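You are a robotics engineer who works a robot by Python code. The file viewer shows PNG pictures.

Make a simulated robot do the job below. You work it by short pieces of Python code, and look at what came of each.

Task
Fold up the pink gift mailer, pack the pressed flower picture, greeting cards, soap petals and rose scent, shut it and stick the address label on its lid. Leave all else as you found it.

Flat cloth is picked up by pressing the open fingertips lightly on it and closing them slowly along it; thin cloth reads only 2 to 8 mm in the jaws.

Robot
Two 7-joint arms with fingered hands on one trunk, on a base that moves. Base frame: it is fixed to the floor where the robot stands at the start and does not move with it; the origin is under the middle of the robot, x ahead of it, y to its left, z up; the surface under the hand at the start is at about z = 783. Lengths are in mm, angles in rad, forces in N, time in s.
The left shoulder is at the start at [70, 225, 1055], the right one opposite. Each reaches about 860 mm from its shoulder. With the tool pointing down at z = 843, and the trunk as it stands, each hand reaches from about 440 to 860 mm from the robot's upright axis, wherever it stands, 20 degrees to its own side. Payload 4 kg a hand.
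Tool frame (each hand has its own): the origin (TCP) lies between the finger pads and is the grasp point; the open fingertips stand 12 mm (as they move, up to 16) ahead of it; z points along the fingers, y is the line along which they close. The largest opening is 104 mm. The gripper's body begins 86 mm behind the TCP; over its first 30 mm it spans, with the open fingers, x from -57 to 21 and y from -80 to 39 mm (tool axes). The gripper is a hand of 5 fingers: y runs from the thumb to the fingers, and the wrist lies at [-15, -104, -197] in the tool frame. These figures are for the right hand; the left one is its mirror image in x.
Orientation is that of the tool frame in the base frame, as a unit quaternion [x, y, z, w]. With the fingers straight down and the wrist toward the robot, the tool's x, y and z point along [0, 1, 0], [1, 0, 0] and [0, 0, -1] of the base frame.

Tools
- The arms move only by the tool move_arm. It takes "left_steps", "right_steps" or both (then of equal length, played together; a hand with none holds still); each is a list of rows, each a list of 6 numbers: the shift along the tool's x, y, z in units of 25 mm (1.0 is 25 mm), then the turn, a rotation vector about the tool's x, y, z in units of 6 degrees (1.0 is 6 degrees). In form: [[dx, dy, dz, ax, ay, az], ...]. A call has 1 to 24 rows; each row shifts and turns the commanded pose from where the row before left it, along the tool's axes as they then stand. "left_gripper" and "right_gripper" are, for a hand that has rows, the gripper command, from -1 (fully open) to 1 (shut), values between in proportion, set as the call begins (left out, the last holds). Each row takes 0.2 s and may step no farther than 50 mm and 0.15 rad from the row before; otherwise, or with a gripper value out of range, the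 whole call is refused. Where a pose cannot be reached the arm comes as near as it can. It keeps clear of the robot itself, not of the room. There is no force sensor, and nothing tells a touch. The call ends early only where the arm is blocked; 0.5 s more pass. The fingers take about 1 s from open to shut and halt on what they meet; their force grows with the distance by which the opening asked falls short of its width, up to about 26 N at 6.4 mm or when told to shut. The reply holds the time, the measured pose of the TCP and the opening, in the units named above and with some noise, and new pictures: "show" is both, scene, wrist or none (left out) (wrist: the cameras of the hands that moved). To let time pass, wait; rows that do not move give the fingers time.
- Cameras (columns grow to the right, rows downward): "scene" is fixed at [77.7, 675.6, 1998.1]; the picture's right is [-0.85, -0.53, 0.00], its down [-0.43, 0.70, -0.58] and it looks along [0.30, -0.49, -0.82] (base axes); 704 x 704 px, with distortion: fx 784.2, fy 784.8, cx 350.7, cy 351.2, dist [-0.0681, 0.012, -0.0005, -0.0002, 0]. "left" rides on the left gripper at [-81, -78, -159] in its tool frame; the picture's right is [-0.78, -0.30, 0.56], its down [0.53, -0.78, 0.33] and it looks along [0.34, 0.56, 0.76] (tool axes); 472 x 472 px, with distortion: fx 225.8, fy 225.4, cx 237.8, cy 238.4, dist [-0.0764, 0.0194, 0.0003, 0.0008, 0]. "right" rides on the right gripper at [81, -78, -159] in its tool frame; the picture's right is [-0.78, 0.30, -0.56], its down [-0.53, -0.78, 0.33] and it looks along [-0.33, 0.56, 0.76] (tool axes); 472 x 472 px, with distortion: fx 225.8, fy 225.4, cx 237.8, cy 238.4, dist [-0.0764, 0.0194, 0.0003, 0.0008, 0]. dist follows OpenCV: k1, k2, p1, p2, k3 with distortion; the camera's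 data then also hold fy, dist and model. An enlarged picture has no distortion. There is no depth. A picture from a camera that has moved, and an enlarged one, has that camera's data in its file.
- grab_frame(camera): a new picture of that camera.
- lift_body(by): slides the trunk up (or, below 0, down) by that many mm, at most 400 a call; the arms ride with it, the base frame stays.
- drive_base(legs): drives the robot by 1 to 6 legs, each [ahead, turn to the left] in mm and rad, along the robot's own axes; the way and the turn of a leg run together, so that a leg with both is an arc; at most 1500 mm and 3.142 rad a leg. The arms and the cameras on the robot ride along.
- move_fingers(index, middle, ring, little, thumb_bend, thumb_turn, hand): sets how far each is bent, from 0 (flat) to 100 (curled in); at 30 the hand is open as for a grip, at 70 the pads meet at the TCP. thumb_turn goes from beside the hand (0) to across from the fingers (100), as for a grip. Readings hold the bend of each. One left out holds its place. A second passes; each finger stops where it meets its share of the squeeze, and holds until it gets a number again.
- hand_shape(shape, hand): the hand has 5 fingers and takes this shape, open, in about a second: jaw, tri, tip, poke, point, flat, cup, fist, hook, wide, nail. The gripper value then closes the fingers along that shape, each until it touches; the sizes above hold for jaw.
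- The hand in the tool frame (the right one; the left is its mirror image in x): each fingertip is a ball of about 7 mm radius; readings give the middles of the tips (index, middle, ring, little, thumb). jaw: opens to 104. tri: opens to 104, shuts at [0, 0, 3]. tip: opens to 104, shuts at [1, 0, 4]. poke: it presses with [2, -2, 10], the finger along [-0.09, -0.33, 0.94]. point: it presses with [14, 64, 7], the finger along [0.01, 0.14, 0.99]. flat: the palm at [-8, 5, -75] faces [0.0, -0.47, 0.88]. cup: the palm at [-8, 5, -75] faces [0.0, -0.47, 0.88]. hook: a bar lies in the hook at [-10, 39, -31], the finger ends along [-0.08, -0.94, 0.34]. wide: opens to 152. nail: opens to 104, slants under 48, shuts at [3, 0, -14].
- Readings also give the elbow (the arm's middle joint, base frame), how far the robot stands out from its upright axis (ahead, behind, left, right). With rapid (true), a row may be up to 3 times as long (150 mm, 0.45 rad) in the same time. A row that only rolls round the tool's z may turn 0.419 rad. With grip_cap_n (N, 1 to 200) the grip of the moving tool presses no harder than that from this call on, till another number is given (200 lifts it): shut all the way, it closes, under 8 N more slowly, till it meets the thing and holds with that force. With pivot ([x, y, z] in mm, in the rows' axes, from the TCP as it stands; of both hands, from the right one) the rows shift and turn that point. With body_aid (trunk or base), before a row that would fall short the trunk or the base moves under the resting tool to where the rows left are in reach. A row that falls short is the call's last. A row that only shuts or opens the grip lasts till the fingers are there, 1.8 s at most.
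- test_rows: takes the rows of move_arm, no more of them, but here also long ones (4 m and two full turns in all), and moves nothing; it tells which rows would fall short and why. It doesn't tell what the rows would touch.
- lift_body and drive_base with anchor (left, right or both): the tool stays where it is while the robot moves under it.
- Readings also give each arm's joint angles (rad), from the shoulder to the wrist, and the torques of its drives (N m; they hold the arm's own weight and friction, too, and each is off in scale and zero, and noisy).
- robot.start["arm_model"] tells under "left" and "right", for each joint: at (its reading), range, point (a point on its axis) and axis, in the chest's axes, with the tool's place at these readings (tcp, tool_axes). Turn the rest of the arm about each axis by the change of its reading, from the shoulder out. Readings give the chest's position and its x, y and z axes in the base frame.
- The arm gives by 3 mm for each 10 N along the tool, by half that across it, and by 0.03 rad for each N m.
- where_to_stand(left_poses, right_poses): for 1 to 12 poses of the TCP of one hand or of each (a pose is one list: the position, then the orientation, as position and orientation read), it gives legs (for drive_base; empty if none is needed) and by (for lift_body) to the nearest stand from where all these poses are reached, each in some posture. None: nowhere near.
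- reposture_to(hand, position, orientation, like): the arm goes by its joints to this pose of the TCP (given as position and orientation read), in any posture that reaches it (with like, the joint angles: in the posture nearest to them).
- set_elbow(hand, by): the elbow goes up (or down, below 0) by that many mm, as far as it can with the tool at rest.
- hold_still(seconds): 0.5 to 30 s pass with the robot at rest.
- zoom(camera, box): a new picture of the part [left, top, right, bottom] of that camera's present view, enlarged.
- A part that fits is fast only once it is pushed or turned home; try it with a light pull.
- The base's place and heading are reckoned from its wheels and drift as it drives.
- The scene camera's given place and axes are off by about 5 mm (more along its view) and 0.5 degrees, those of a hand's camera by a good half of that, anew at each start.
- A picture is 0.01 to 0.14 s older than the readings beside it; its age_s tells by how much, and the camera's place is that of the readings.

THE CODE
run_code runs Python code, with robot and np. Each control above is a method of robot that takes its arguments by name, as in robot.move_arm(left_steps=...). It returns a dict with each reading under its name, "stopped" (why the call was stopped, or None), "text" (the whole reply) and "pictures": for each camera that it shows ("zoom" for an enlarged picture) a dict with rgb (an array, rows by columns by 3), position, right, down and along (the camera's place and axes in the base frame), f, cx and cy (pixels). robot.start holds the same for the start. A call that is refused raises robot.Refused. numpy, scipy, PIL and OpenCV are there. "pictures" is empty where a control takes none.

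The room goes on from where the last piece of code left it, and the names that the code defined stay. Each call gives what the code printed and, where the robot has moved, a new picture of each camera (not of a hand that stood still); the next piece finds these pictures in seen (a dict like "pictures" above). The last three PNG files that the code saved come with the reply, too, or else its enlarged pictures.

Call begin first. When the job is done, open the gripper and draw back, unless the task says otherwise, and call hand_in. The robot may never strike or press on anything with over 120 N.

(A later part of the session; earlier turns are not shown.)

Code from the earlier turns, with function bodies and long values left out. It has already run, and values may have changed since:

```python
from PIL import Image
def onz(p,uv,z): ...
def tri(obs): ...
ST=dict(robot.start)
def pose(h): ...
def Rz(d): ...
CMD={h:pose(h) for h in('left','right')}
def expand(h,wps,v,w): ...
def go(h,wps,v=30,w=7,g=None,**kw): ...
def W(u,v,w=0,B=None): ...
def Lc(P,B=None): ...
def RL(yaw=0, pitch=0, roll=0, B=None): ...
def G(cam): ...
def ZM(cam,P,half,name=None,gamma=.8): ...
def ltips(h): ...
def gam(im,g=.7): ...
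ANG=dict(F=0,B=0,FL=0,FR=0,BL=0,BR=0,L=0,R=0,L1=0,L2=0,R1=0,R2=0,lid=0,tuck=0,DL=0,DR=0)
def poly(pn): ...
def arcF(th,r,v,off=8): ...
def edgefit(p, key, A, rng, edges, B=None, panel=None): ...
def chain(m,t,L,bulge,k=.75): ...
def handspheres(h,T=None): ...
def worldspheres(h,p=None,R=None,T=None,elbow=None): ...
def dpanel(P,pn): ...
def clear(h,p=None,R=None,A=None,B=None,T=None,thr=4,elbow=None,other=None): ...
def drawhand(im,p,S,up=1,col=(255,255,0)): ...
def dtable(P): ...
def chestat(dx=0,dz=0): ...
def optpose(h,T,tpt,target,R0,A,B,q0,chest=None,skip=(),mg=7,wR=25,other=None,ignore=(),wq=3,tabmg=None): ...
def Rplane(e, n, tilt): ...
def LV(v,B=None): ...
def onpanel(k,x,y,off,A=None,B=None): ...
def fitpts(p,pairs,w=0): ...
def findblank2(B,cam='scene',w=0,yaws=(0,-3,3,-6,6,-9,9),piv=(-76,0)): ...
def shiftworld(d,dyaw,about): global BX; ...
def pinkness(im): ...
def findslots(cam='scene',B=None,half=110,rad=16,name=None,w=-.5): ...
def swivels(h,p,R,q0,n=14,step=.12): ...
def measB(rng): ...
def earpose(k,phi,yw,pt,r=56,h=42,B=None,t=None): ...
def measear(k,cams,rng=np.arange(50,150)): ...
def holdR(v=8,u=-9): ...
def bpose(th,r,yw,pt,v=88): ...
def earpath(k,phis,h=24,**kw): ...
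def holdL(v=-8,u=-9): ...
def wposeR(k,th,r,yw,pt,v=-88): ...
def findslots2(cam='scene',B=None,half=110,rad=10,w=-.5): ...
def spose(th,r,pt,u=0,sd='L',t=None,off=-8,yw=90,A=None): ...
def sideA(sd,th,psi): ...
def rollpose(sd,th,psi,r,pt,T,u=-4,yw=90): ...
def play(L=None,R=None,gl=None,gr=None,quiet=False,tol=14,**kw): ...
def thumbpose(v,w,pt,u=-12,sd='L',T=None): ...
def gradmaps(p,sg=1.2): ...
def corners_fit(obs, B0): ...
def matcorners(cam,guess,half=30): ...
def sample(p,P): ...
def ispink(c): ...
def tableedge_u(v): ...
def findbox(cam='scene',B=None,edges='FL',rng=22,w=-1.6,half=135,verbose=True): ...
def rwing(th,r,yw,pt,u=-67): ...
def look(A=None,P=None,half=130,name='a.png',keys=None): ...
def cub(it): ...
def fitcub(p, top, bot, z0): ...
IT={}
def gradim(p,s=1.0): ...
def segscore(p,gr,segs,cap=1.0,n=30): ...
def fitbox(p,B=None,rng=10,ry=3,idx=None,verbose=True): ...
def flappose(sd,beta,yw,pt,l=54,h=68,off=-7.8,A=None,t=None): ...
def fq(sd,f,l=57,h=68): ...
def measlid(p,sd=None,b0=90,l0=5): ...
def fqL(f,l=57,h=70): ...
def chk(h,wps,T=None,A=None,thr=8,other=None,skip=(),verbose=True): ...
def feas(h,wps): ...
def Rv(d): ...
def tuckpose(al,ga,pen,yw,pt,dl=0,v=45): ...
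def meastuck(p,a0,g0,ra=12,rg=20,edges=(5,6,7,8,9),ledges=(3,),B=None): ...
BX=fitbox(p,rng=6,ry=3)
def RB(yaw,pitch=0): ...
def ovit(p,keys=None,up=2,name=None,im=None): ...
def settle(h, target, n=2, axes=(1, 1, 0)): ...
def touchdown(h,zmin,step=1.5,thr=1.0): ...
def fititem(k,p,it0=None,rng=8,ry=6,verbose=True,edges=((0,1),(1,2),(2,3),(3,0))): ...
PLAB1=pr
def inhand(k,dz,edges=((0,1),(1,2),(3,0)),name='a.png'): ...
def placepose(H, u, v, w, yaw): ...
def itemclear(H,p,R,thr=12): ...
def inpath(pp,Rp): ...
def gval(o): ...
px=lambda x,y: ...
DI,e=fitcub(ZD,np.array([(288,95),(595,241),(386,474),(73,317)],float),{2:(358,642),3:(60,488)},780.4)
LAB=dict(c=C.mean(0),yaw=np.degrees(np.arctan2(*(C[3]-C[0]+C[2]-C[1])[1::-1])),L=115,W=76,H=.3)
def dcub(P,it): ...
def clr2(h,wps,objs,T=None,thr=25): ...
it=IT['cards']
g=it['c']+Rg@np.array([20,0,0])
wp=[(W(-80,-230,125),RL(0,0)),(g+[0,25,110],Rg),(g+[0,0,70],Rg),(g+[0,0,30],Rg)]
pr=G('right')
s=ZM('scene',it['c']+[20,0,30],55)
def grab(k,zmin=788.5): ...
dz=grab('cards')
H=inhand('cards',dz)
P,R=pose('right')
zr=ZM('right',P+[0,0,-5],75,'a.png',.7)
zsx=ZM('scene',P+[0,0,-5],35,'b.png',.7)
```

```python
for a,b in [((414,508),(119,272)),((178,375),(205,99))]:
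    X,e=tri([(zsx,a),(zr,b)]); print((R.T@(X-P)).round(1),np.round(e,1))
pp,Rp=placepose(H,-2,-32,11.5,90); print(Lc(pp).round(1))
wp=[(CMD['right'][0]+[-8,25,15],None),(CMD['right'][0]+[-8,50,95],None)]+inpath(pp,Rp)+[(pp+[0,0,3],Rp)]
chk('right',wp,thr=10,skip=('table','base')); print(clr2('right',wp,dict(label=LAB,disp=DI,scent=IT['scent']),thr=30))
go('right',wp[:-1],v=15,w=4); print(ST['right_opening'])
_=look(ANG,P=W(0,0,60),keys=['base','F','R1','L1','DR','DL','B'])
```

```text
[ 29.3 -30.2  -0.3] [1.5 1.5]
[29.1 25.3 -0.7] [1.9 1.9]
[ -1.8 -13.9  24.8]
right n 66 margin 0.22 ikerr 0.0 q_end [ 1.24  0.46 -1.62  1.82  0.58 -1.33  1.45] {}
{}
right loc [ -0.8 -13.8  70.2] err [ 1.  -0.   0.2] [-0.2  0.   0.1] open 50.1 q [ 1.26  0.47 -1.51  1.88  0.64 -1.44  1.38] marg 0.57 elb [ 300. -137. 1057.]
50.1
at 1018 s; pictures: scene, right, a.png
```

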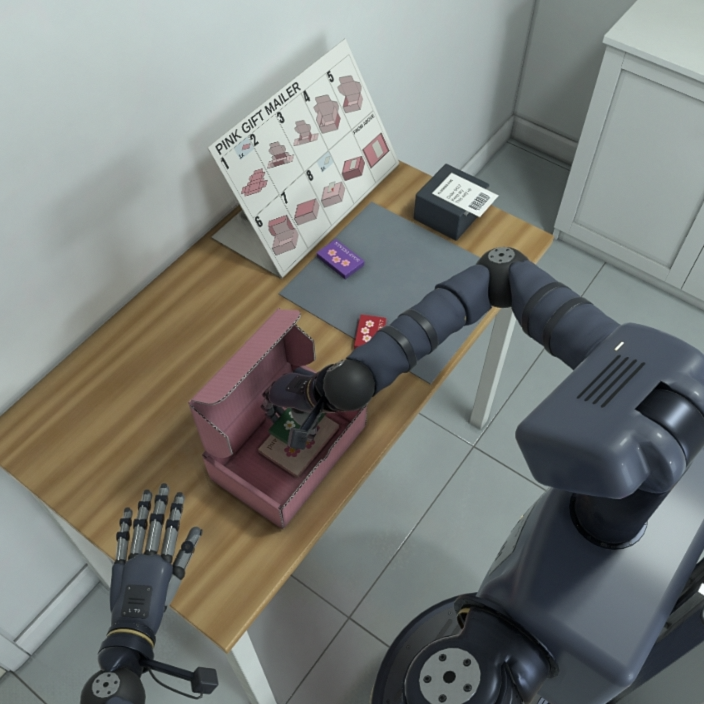

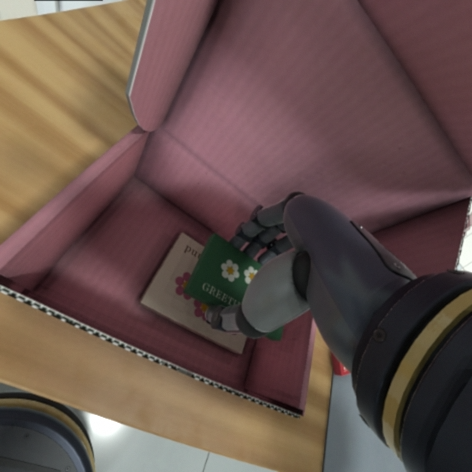

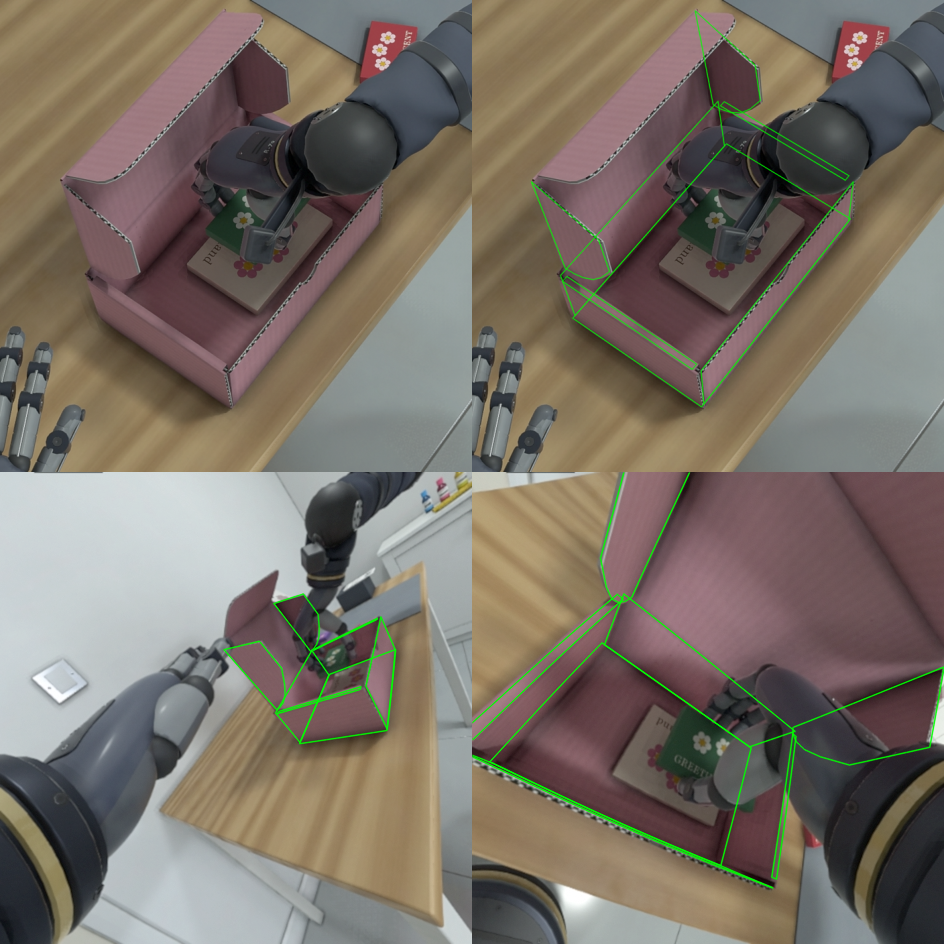

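```python
def put(k,pp,Rp,uvw,yaw,op):
    go('right',[(pp+[0,0,5],Rp)],v=8,quiet=True)
    z=touchdown('right',pp[2]-5,step=1.5,thr=.6)
    go('right',[(CMD['right'][0]+[0,0,1.5],None)],quiet=True)
    play(R=[CMD['right']]*6,gr=gval(op),quiet=True); print(ST['right_opening'],ltips('right').round(1)[[0,1,2,4]].tolist())
    go('right',[(CMD['right'][0]+[0,0,22],None)],v=5,quiet=True)
    ip=inpath(pp,Rp); go('right',[ip[3],ip[2],ip[1]] if Lc(CMD['right'][0])[2]<68 else ip[2:0:-1],v=12)
    IT[k]={**IT[k],'c':W(*uvw),'yaw':BX['yaw']+yaw}
    pr=G('right'); ovit(pr,[x for x in('pic','cards','soap','scent') if np.linalg.norm(IT[x]['c']-BX['c'])<130],name='a.png')
put('cards',pp,Rp,(-2,-32,11.5),90,70)
```

```text
[(np.float64(810.3), np.float64(811.2)), (np.float64(808.8), np.float64(809.2)), (np.float64(807.3), np.float64(807.3)), (np.float64(805.8), np.float64(807.0))]
70.6 [[40.1, -8.4, 21.4], [40.3, -24.8, 21.4], [41.1, -41.8, 24.2], [-45.8, -16.0, 21.5]]
right loc [-73.4 -14.4 121.6] err [ 0.4 -0.6 -0.4] [-0.2 -0.3 -0.1] open 70.6 q [ 1.32  0.5  -1.48  2.16  0.71 -1.66  1.52] marg 0.35 elb [ 299. -146. 1072.]
at 1028 s; pictures: scene, right, a.png
```

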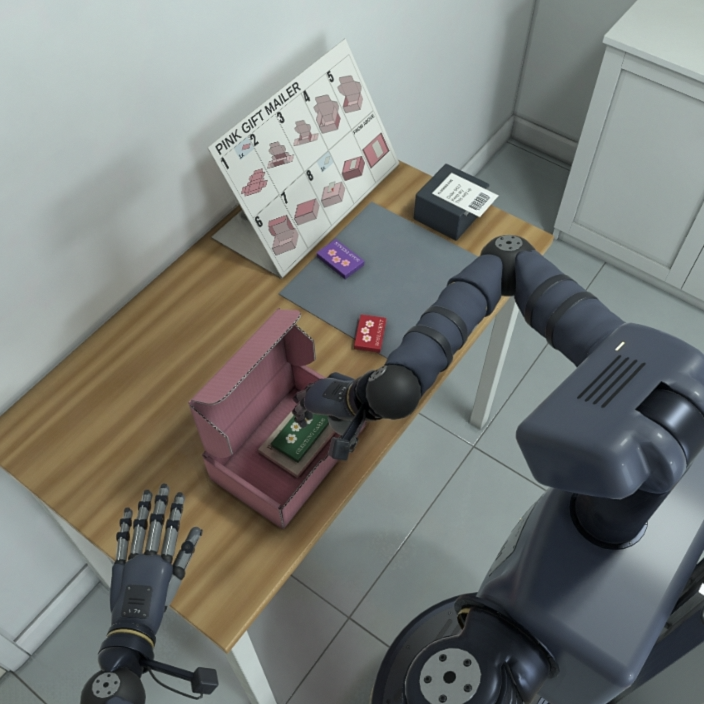

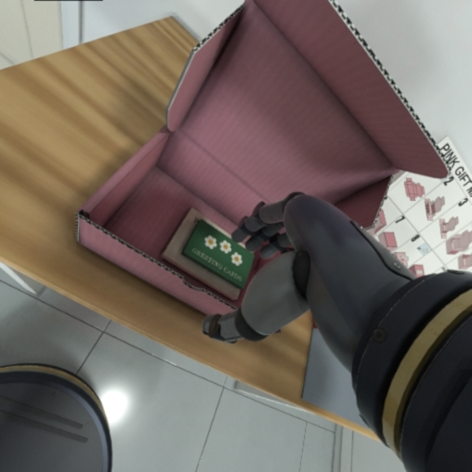

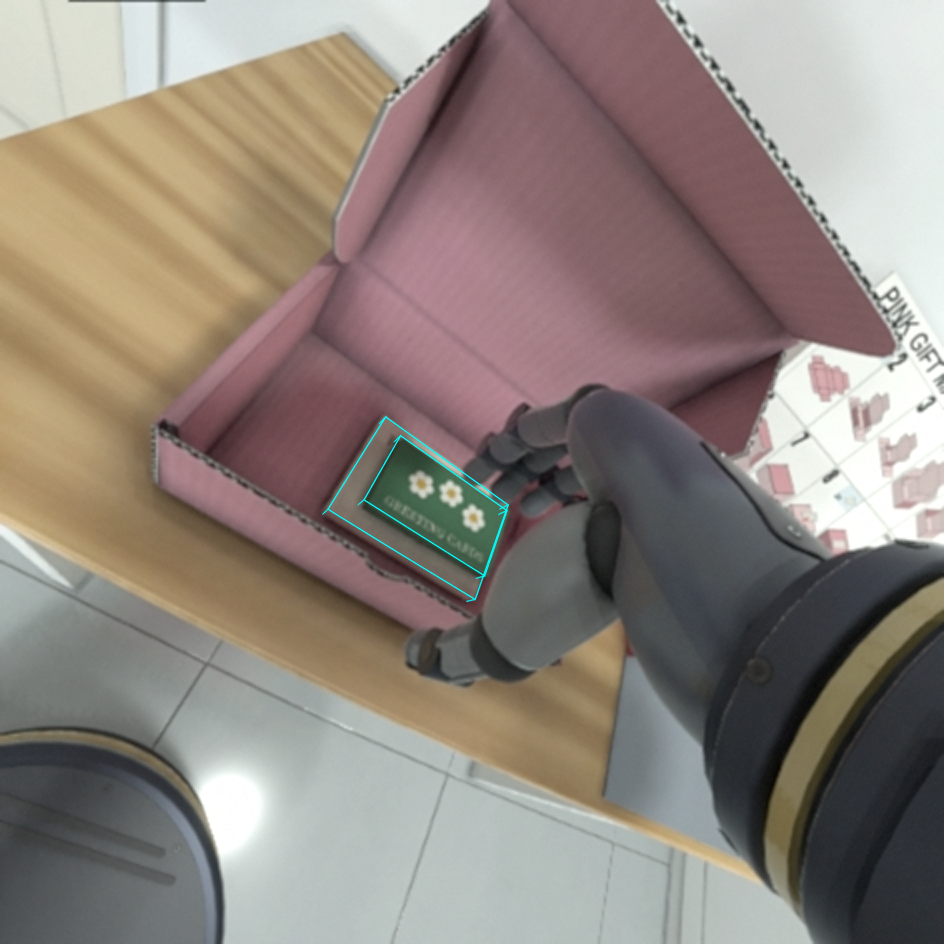

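```python
ps=G('scene')
TRc,e=tri([(ps,(346.3,40)),(PLAB1,(899/2,238/2))]); BLc,e2=tri([(ps,(282,277)),(PLAB1,(241/2,244/2))]); print(TRc.round(1),e,BLc.round(1),e2)
n_=Rz(-4.4)[:,0]; lean=np.degrees(np.arctan2((TRc-BLc)@n_,TRc[2]-BLc[2])); print('lean',lean)
CN=-(n_*np.cos(np.radians(lean))-np.array([0,0,1])*np.sin(np.radians(lean))); C0=np.array([741,-131,782.])
def cardclear(h,p,R,T=None):
    P,r,nm=worldspheres(h,p,R,T); d=(P-C0)@CN-r; i=np.argmin(d); return round(d[i],1),nm[i]
it=IT['soap']; Rg=RB(it['yaw'])
play(R=[CMD['right']]*4,gr=gval(98),quiet=True); print(ST['right_opening'],ST['right_fingertips'])
g=it['c']+Rg@np.array([5,-2,0])
print(cardclear('right',g+[0,0,12],Rg),cardclear('right',g+[0,0,30],Rg))
wp=[(W(-80,-230,125),RL(0,0)),(g+[-30,0,105],Rg),(g+[0,0,70],Rg),(g+[0,0,31],Rg)]
chk('right',wp,thr=12); print(clr2('right',wp,dict(label=LAB,disp=DI,scent=IT['scent']),thr=40), feas('right',wp+[(g+[0,0,10],Rg)]))
```

```text
[ 854.6 -555.6 1044.6] [2.1109567822100157, 2.110956782210169] [ 738.8 -129.1  786.8] [0.8047824880203722, 0.8047824880205465]
lean 29.8843494306372
94.9 [[5.4, 55.7, 3.9], [-10.4, 56.5, 4.0], [-28.2, 57.9, -0.3], [-42.6, 54.5, -18.3], [0.2, -56.9, 1.6]]
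(np.float64(8.9), np.str_('indexT')) (np.float64(17.9), np.str_('indexT'))
right n 51 margin 0.2 ikerr 0.0 q_end [ 1.25  0.72 -1.39  0.84  1.19 -0.77  0.37] {}
{} (True, 'every row is in reach')
at 1030 s; pictures: scene, right
```

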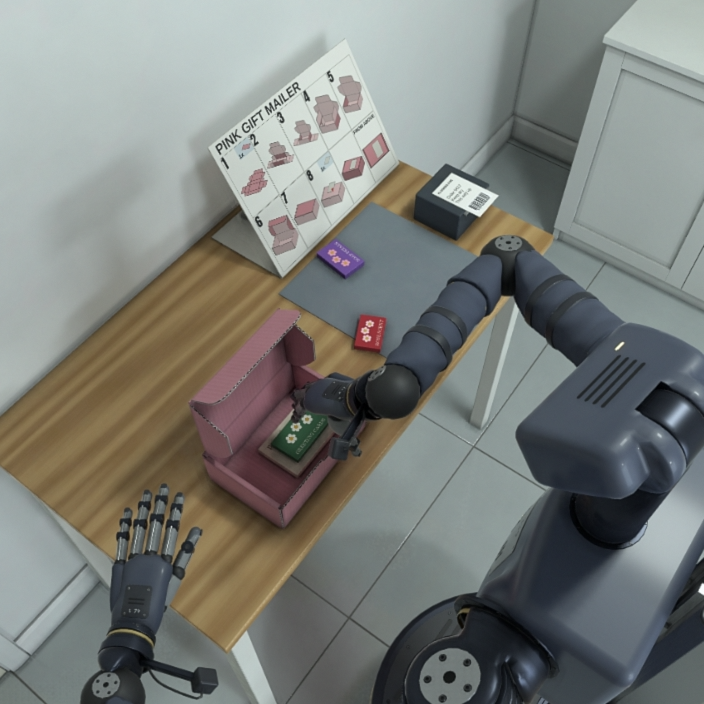

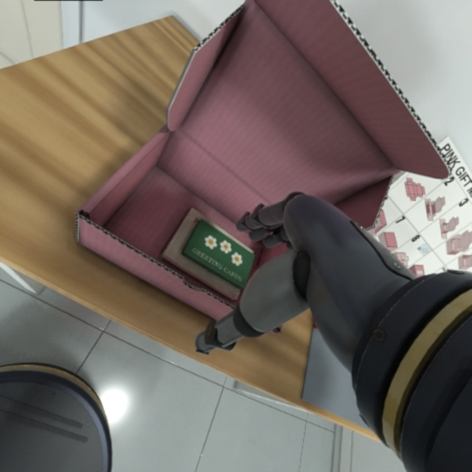

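```python
go('right',wp[:2],v=22,quiet=True); go('right',wp[2:],v=10); print(settle('right',g+[0,0,31]))
pr=G('right'); _=ovit(pr,['soap'],name='a.png')
s=ZM('scene',it['c']+[0,0,30],55); _=ovit(s,['soap'],up=1,name='b.png')
```

```text
right loc [ 180.  -402.3   32.1] err [ 1.2 -1.3  1.1] [ 0.1 -0.1  0.3] open 94.9 q [ 1.24  0.72 -1.35  0.84  1.17 -0.78  0.36] marg 0.8 elb [ 252. -205. 1066.]
[0.6 1.6 1.5]
at 1038 s; pictures: scene, right, a.png, b.png
```

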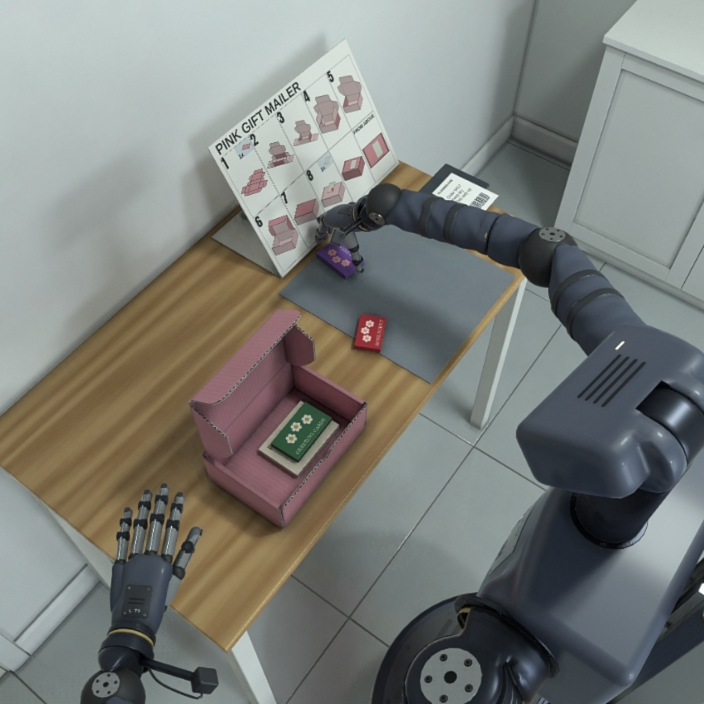

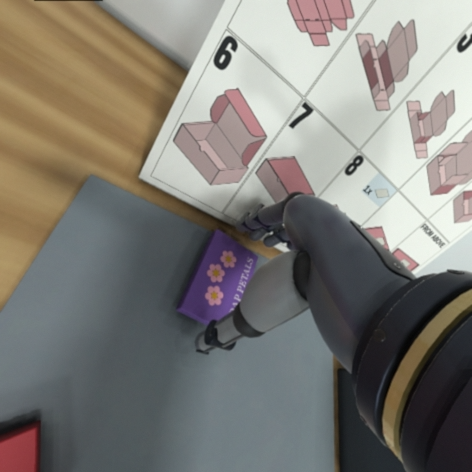

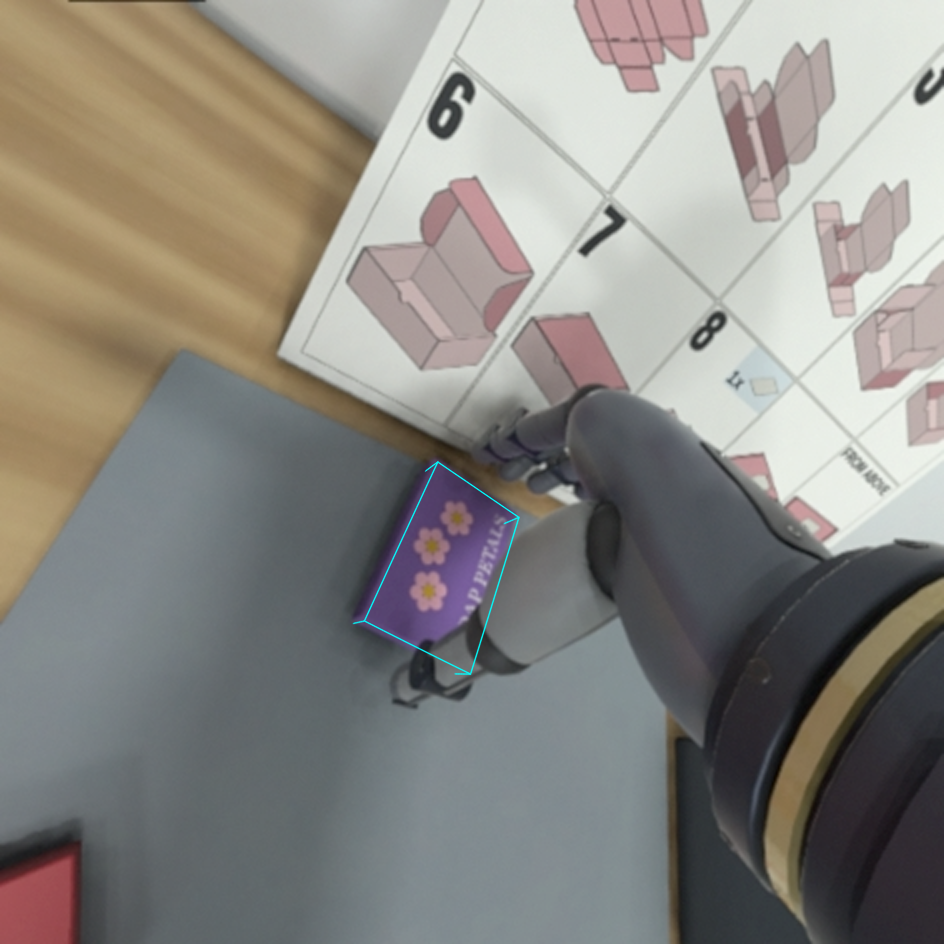

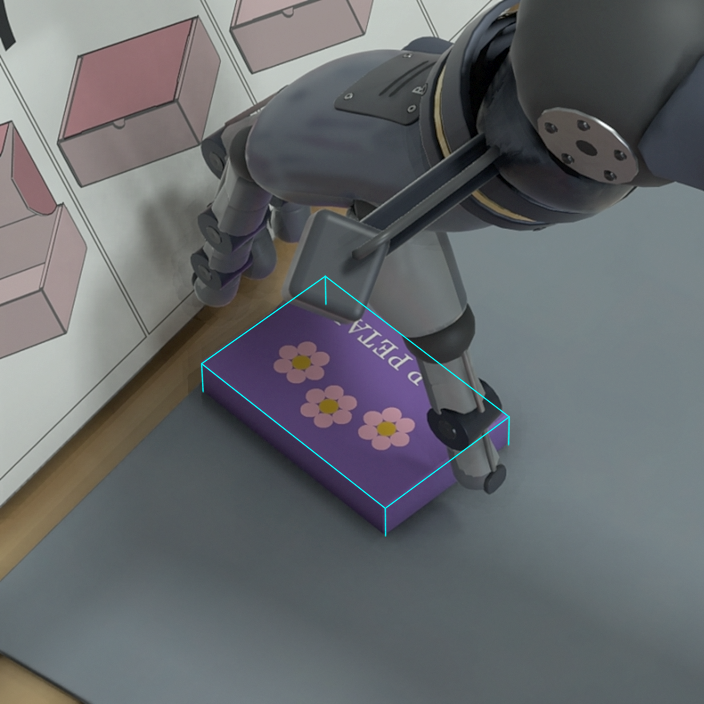

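```python
dz=grab('soap',zmin=791); H=inhand('soap',dz,edges=((0,1),(1,2),(2,3),(3,0))); print(H['t'].round(1))
```

```text
[(np.float64(796.0), np.float64(798.2)), (np.float64(794.5), np.float64(795.6)), (np.float64(793.0), np.float64(794.0)), (np.float64(791.5), np.float64(794.2)), (np.float64(790.0), np.float64(792.6))]
open 81.3 [[5.7, 47.9, 3.9], [-11.7, 51.8, 3.8], [-27.2, 48.2, 0.0], [-42.5, 44.8, -13.1], [0.0, -46.8, 3.4]] z 794.2
after lift 81.3
soap shift [1.  6.4 0.3] [ 665.8 -224.6  802. ] -13.6 [0.9 0.3 0.5 0.8]
[ 0.9  1.3 12.2]
at 1045 s; pictures: scene, right, b.png, a.png
```

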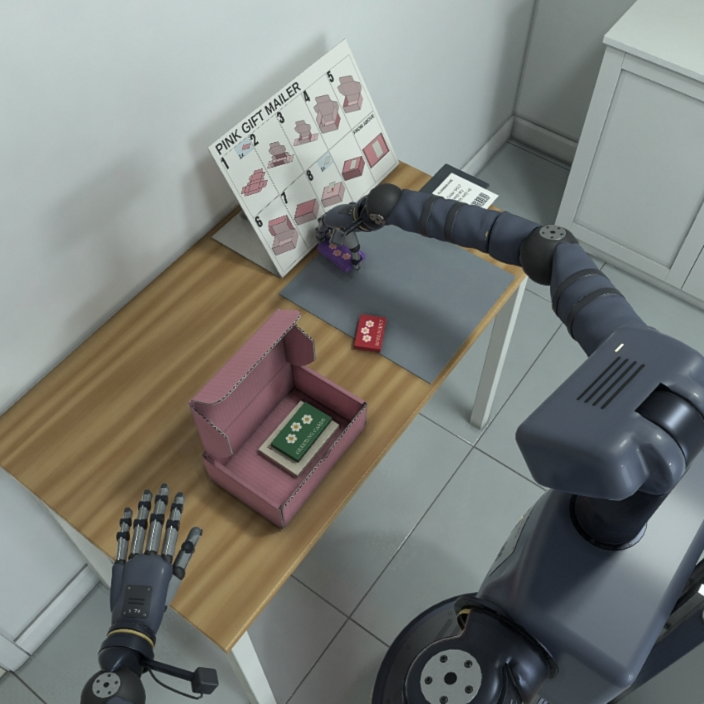

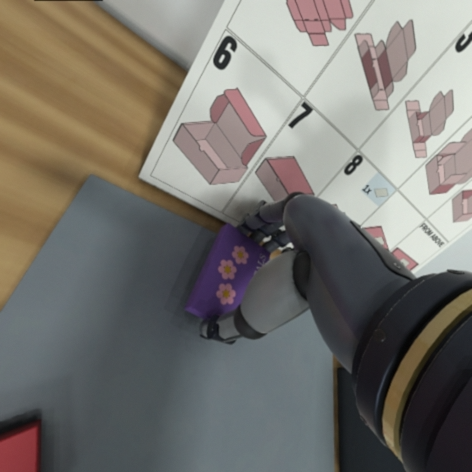

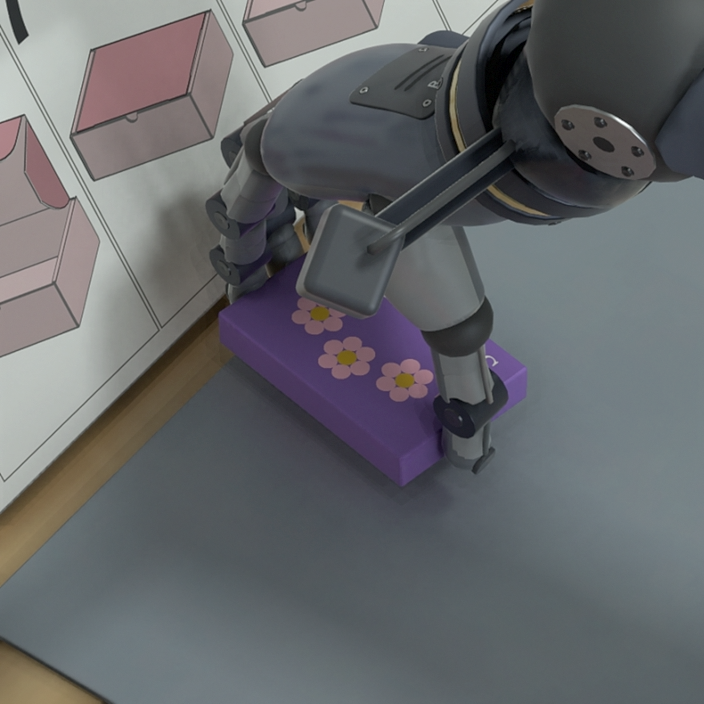

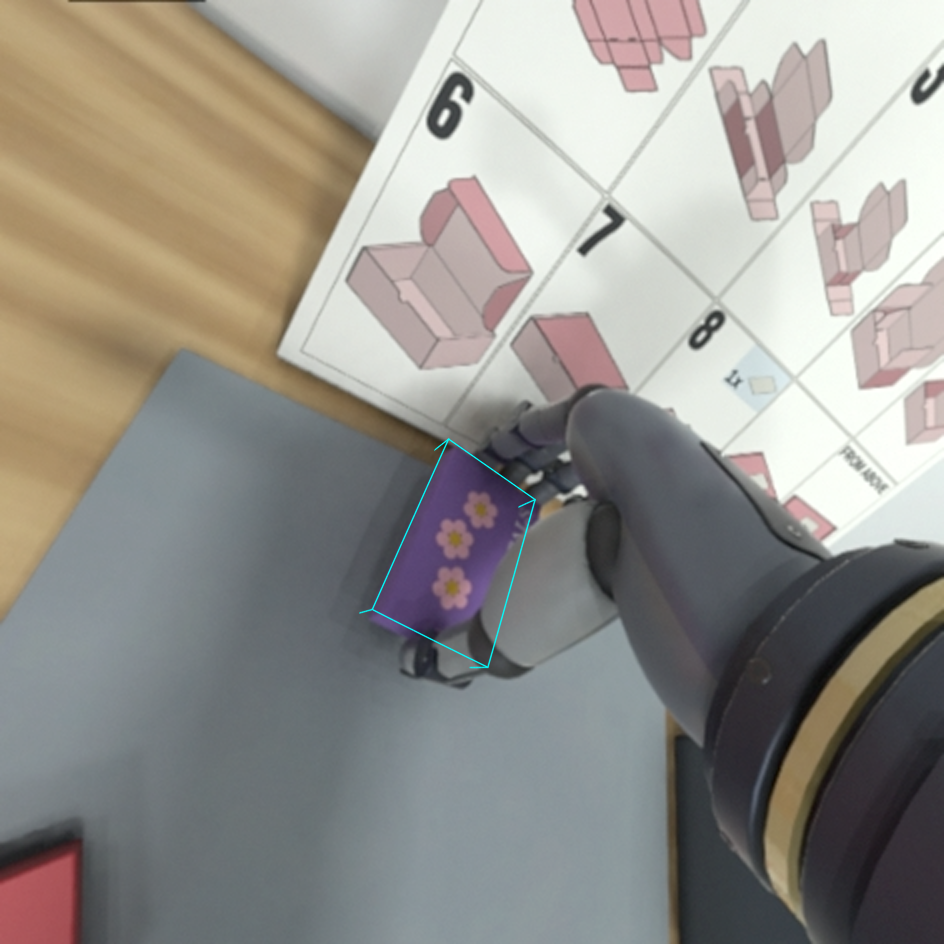

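```python
P,R=pose('right'); s=ZM('scene',P,55)
X=onz(s,[(402,455),(219,313),(527,367)],P[2]-12.2+13.4); cc=(X[1]+X[2])/2; yaw=np.degrees(np.arctan2(*(X[1]-X[0])[1::-1])); print((R.T@(cc-P)).round(1),yaw)
t=R.T@(cc-P); t[2]=12.2; H=dict(t=t,M=R.T@Rz(yaw),k='soap')
pp,Rp=placepose(H,-2,67,0,0); print(Lc(pp).round(1))
wp=[(CMD['right'][0]+[-25,0,25],None),(CMD['right'][0]+[-80,10,100],None)]+inpath(pp,Rp)+[(pp+[0,0,3],Rp)]
chk('right',wp,thr=12,skip=('table','base'),other=worldspheres('left',elbow=np.array(ST['left_elbow']))); print(clr2('right',wp,dict(pic=IT['pic'],cards=IT['cards'],scent=IT['scent']),thr=30))
go('right',wp[:-1],v=16,w=4); print(ST['right_opening'])
_=look(ANG,P=W(0,0,60),keys=['base','F','R1','L1','DR','DL','B'])
```

```text
[-7.   0.7 -1.2] -13.773529467220474
[-2.7 74.  12.2]
right n 71 margin 0.21 ikerr 0.0 q_end [ 1.21  0.19 -1.61  1.63  0.56 -1.42  1.51] {'middle1-B': (9.3, 70), 'middle2-B': (9.8, 70), 'middle1-lid': (9.9, 68), 'middle2-lid': (10.4, 68), 'middleT-B': (11.3, 70)}
{'pic': (7.7, 'ringT'), 'cards': (14.2, 'littleT')}
right loc [-1.5 72.4 67.7] err [ 1.  -1.7 -2.3] [ 0.   0.  -0.1] open 80.9 q [ 1.27  0.2  -1.54  1.7   0.63 -1.5   1.48] marg 0.5 elb [ 331.  -52. 1051.]
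80.9
at 1057 s; pictures: scene, right, a.png
```

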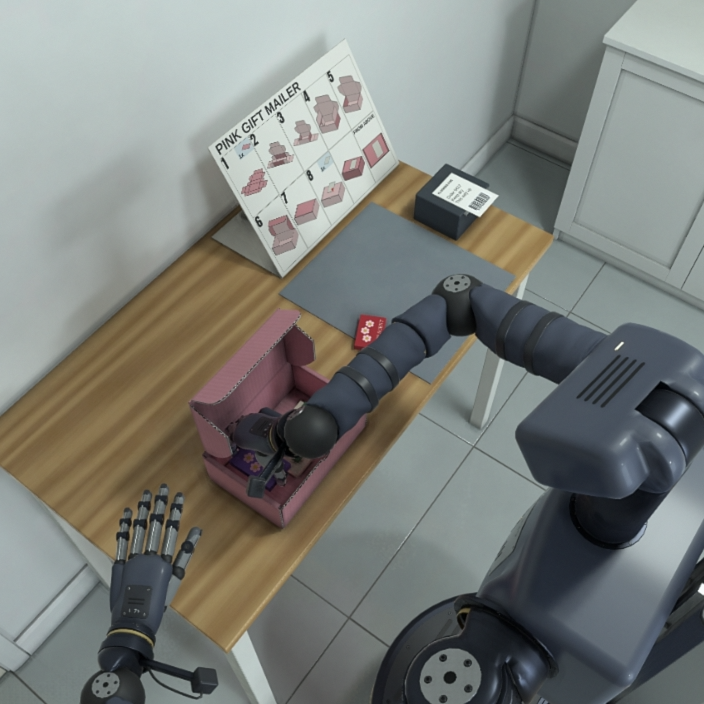

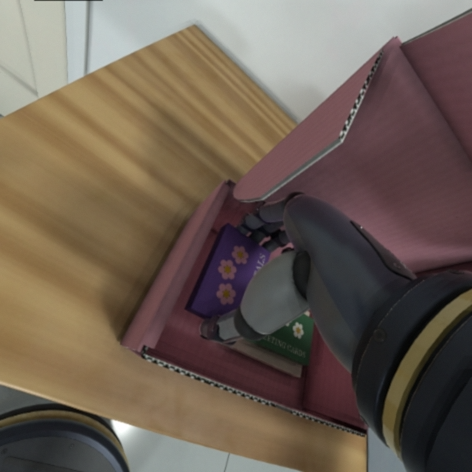

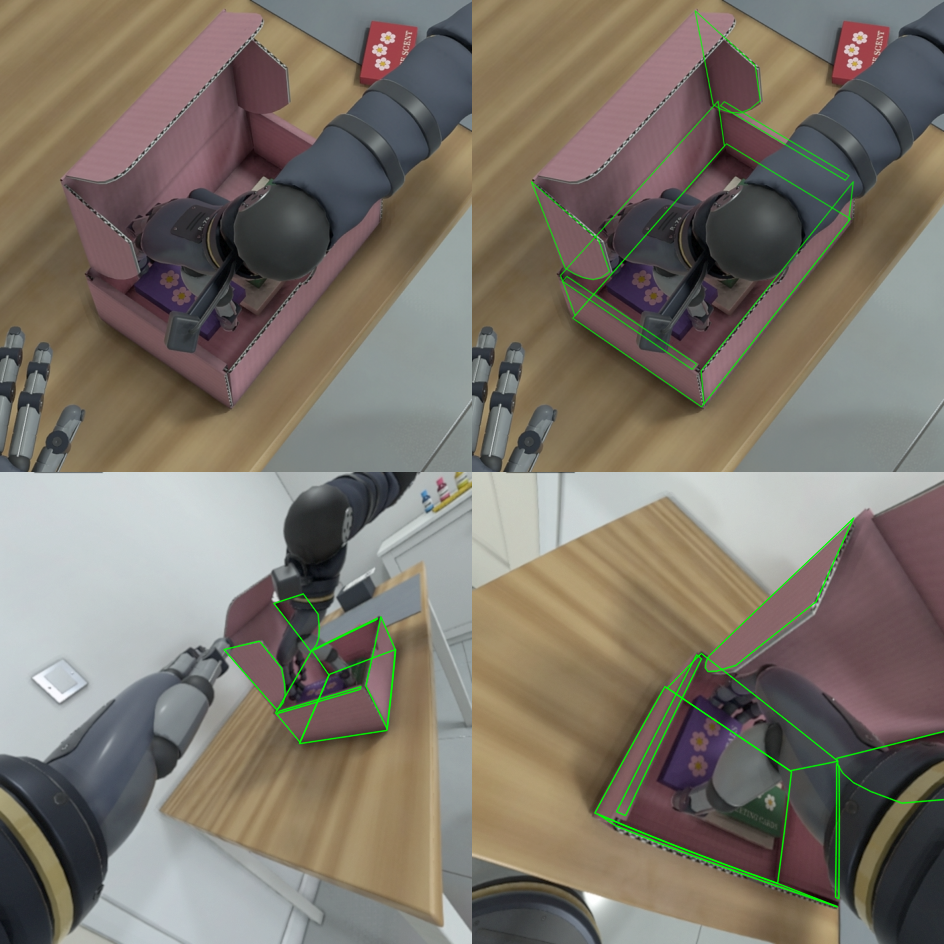

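```python
ZM('right',W(0,115,78),90,'b.png',.7); ZSP=ZM('right',W(0,115,78),90)
put('soap',pp,Rp,(-2,66,0),0,95)
```

```text
[(np.float64(797.7), np.float64(798.1)), (np.float64(796.2), np.float64(796.1)), (np.float64(794.7), np.float64(795.9)), (np.float64(793.2), np.float64(795.6))]
95.3 [[51.1, 78.4, 9.1], [54.6, 61.4, 9.4], [52.1, 44.7, 13.7], [-57.0, 73.0, 9.8]]
right loc [-74.1  73.3 121.3] err [ 0.5 -0.8 -0.7] [-0.  -0.2 -0.1] open 94.3 q [ 1.34  0.21 -1.5   1.97  0.72 -1.74  1.61] marg 0.27 elb [ 336.  -59. 1072.]
at 1068 s; pictures: scene, right, b.png, a.png
```

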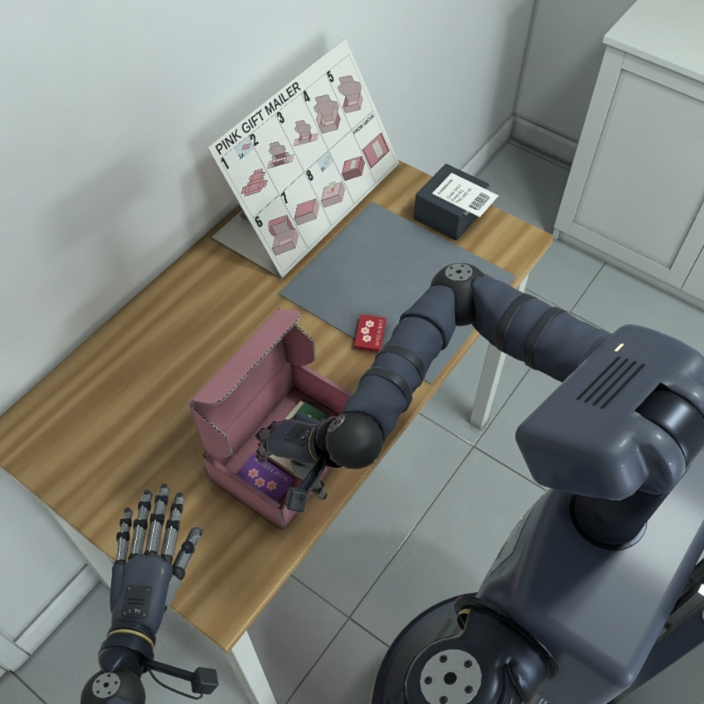

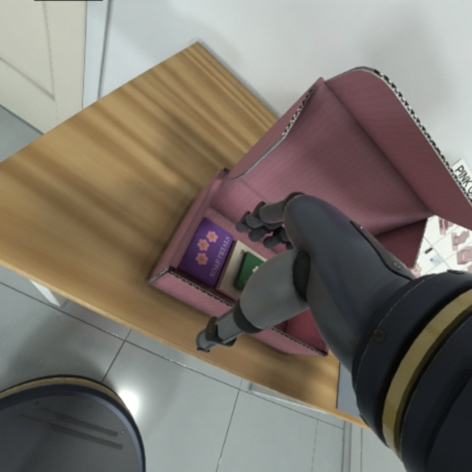

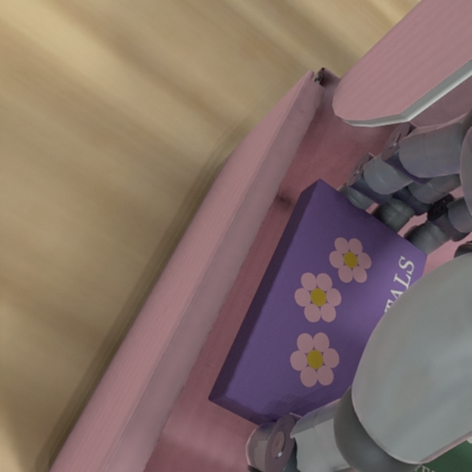

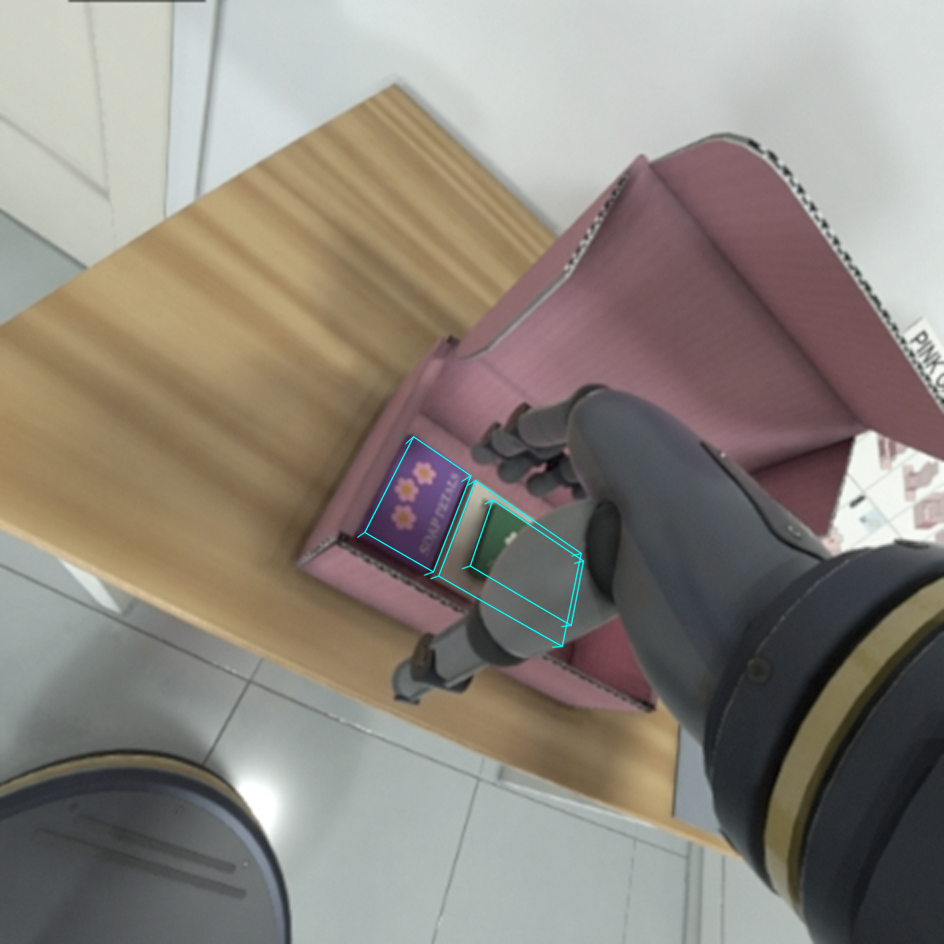

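```python
it=IT['scent']; Rg=RB(it['yaw']); g=it['c']+Rg@np.array([5,0,0])
play(R=[CMD['right']]*4,gr=gval(92),quiet=True); print(ST['right_opening'])
wp=[(W(-85,-60,128),RL(0,0)),(W(-80,-230,125),RL(-15,0)),(g+[-10,-15,105],Rg),(g+[0,0,70],Rg),(g+[0,0,30],Rg)]
w_=chk('right',wp+[(g+[0,0,12],Rg)],thr=25,skip=('table',)); print(feas('right',wp+[(g+[0,0,10],Rg)]))
assert min([v[0] for v in w_.values()]+[20])>10
go('right',wp[:3],v=20,w=5,quiet=True); go('right',wp[3:],v=10); print(settle('right',g+[0,0,30]))
pr=G('right'); _=ovit(pr,['scent'],name='a.png')
s=ZM('scene',it['c']+[0,0,30],55); _=ovit(s,['scent'],up=1,name='b.png')
```

```text
92.1
right n 48 margin 0.18 ikerr 0.0 q_end [ 1.16  0.76 -1.47  1.62  0.67 -1.67  1.98] {}
(True, 'every row is in reach')
right loc [  27.7 -284.    30.7] err [-1.1 -0.   0.7] [-0.1 -0.  -0.2] open 92.0 q [ 1.18  0.77 -1.44  1.65  0.68 -1.71  1.97] marg 0.29 elb [ 237. -213. 1054.]
[ 0.8 -0.5  2. ]
at 1078 s; pictures: scene, right, a.png, b.png
```

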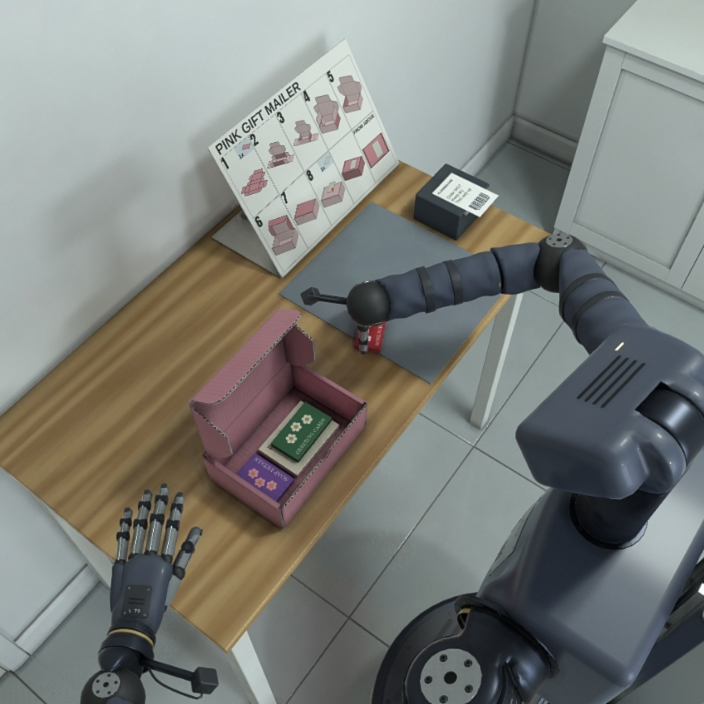

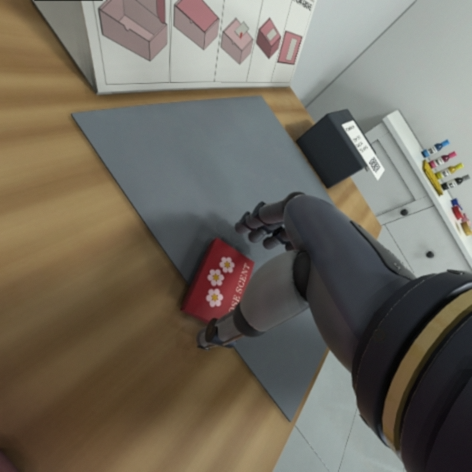

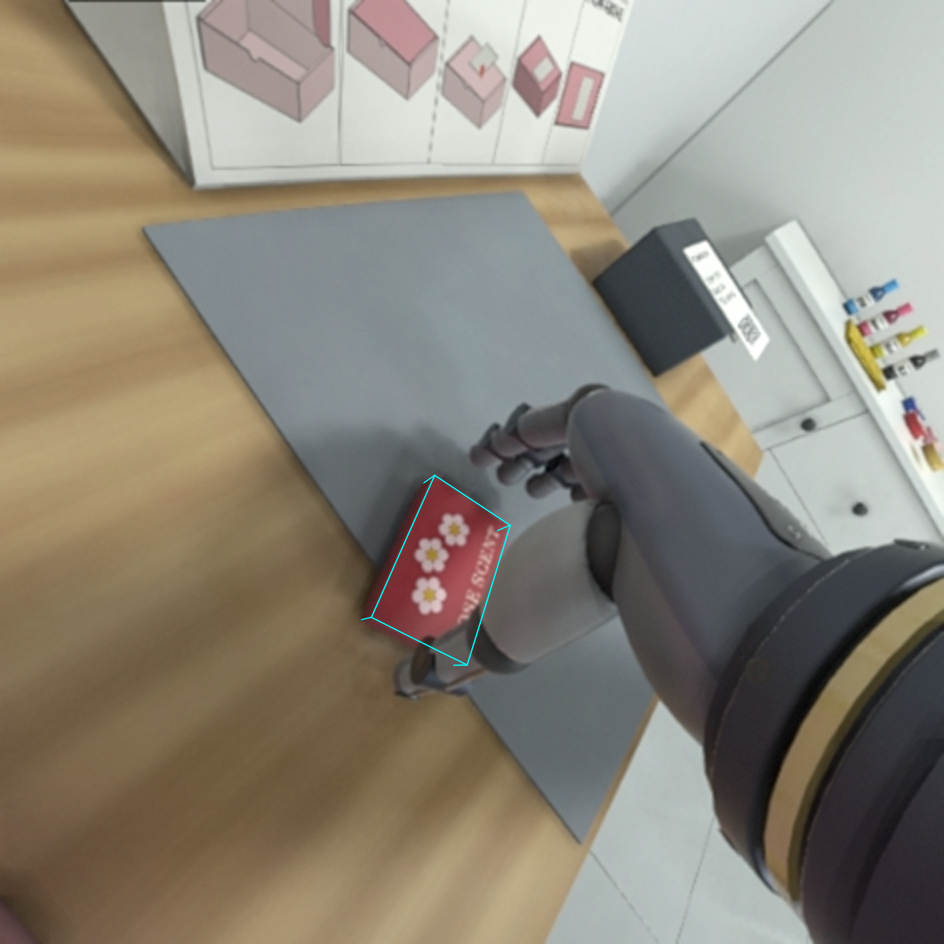

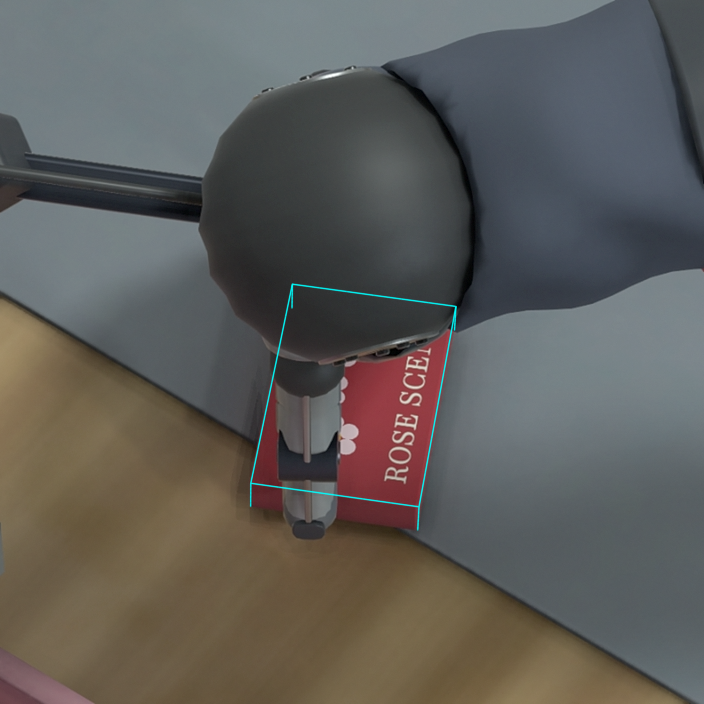

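```python
dz=grab('scent',zmin=790)
P,R=pose('right'); H=dict(t=np.array([-5,0.5,dz]),M=R.T@Rz(it['yaw']),k='scent')
sv=IT['scent']; IT['scent']={**sv,'c':P+R@H['t']}; pr=G('right'); ovit(pr,['scent'],name='a.png'); IT['scent']=sv
pp,Rp=placepose(H,-2,66,13.4,0); print(Lc(pp).round(1))
ip=inpath(pp,Rp)
wp=[(CMD['right'][0]+[-10,-15,85],None),(W(-75,-225,122),RL(-15,0))]+ip[1:]+[(pp+[0,0,3],Rp)]
chk('right',wp,thr=12,skip=('table','base')); print(feas('right',wp))
worst={}
for p_,R_ in expand('right',wp,10,5):
    for k,d in itemclear(H,p_,R_,20).items(): worst[k]=min(d,worst.get(k,99))
print(worst)
```

```text
[(np.float64(796.0), np.float64(797.7)), (np.float64(794.5), np.float64(797.1)), (np.float64(793.0), np.float64(796.0)), (np.float64(791.5), np.float64(794.9)), (np.float64(790.0), np.float64(794.7))]
open 69.6 [[6.0, 41.0, 4.4], [-10.9, 42.1, 4.2], [-28.1, 42.1, 0.1], [-43.5, 42.8, -12.5], [0.5, -43.2, 1.9]] z 795.3
after lift 68.8
[-2.5 71.  26.7]
right n 58 margin 0.16 ikerr 0.0 q_end [ 1.23  0.2  -1.6   1.66  0.58 -1.44  1.5 ] {}
(True, 'every row is in reach')
{'DL': 18.3}
at 1085 s; pictures: scene, right, b.png, a.png
```

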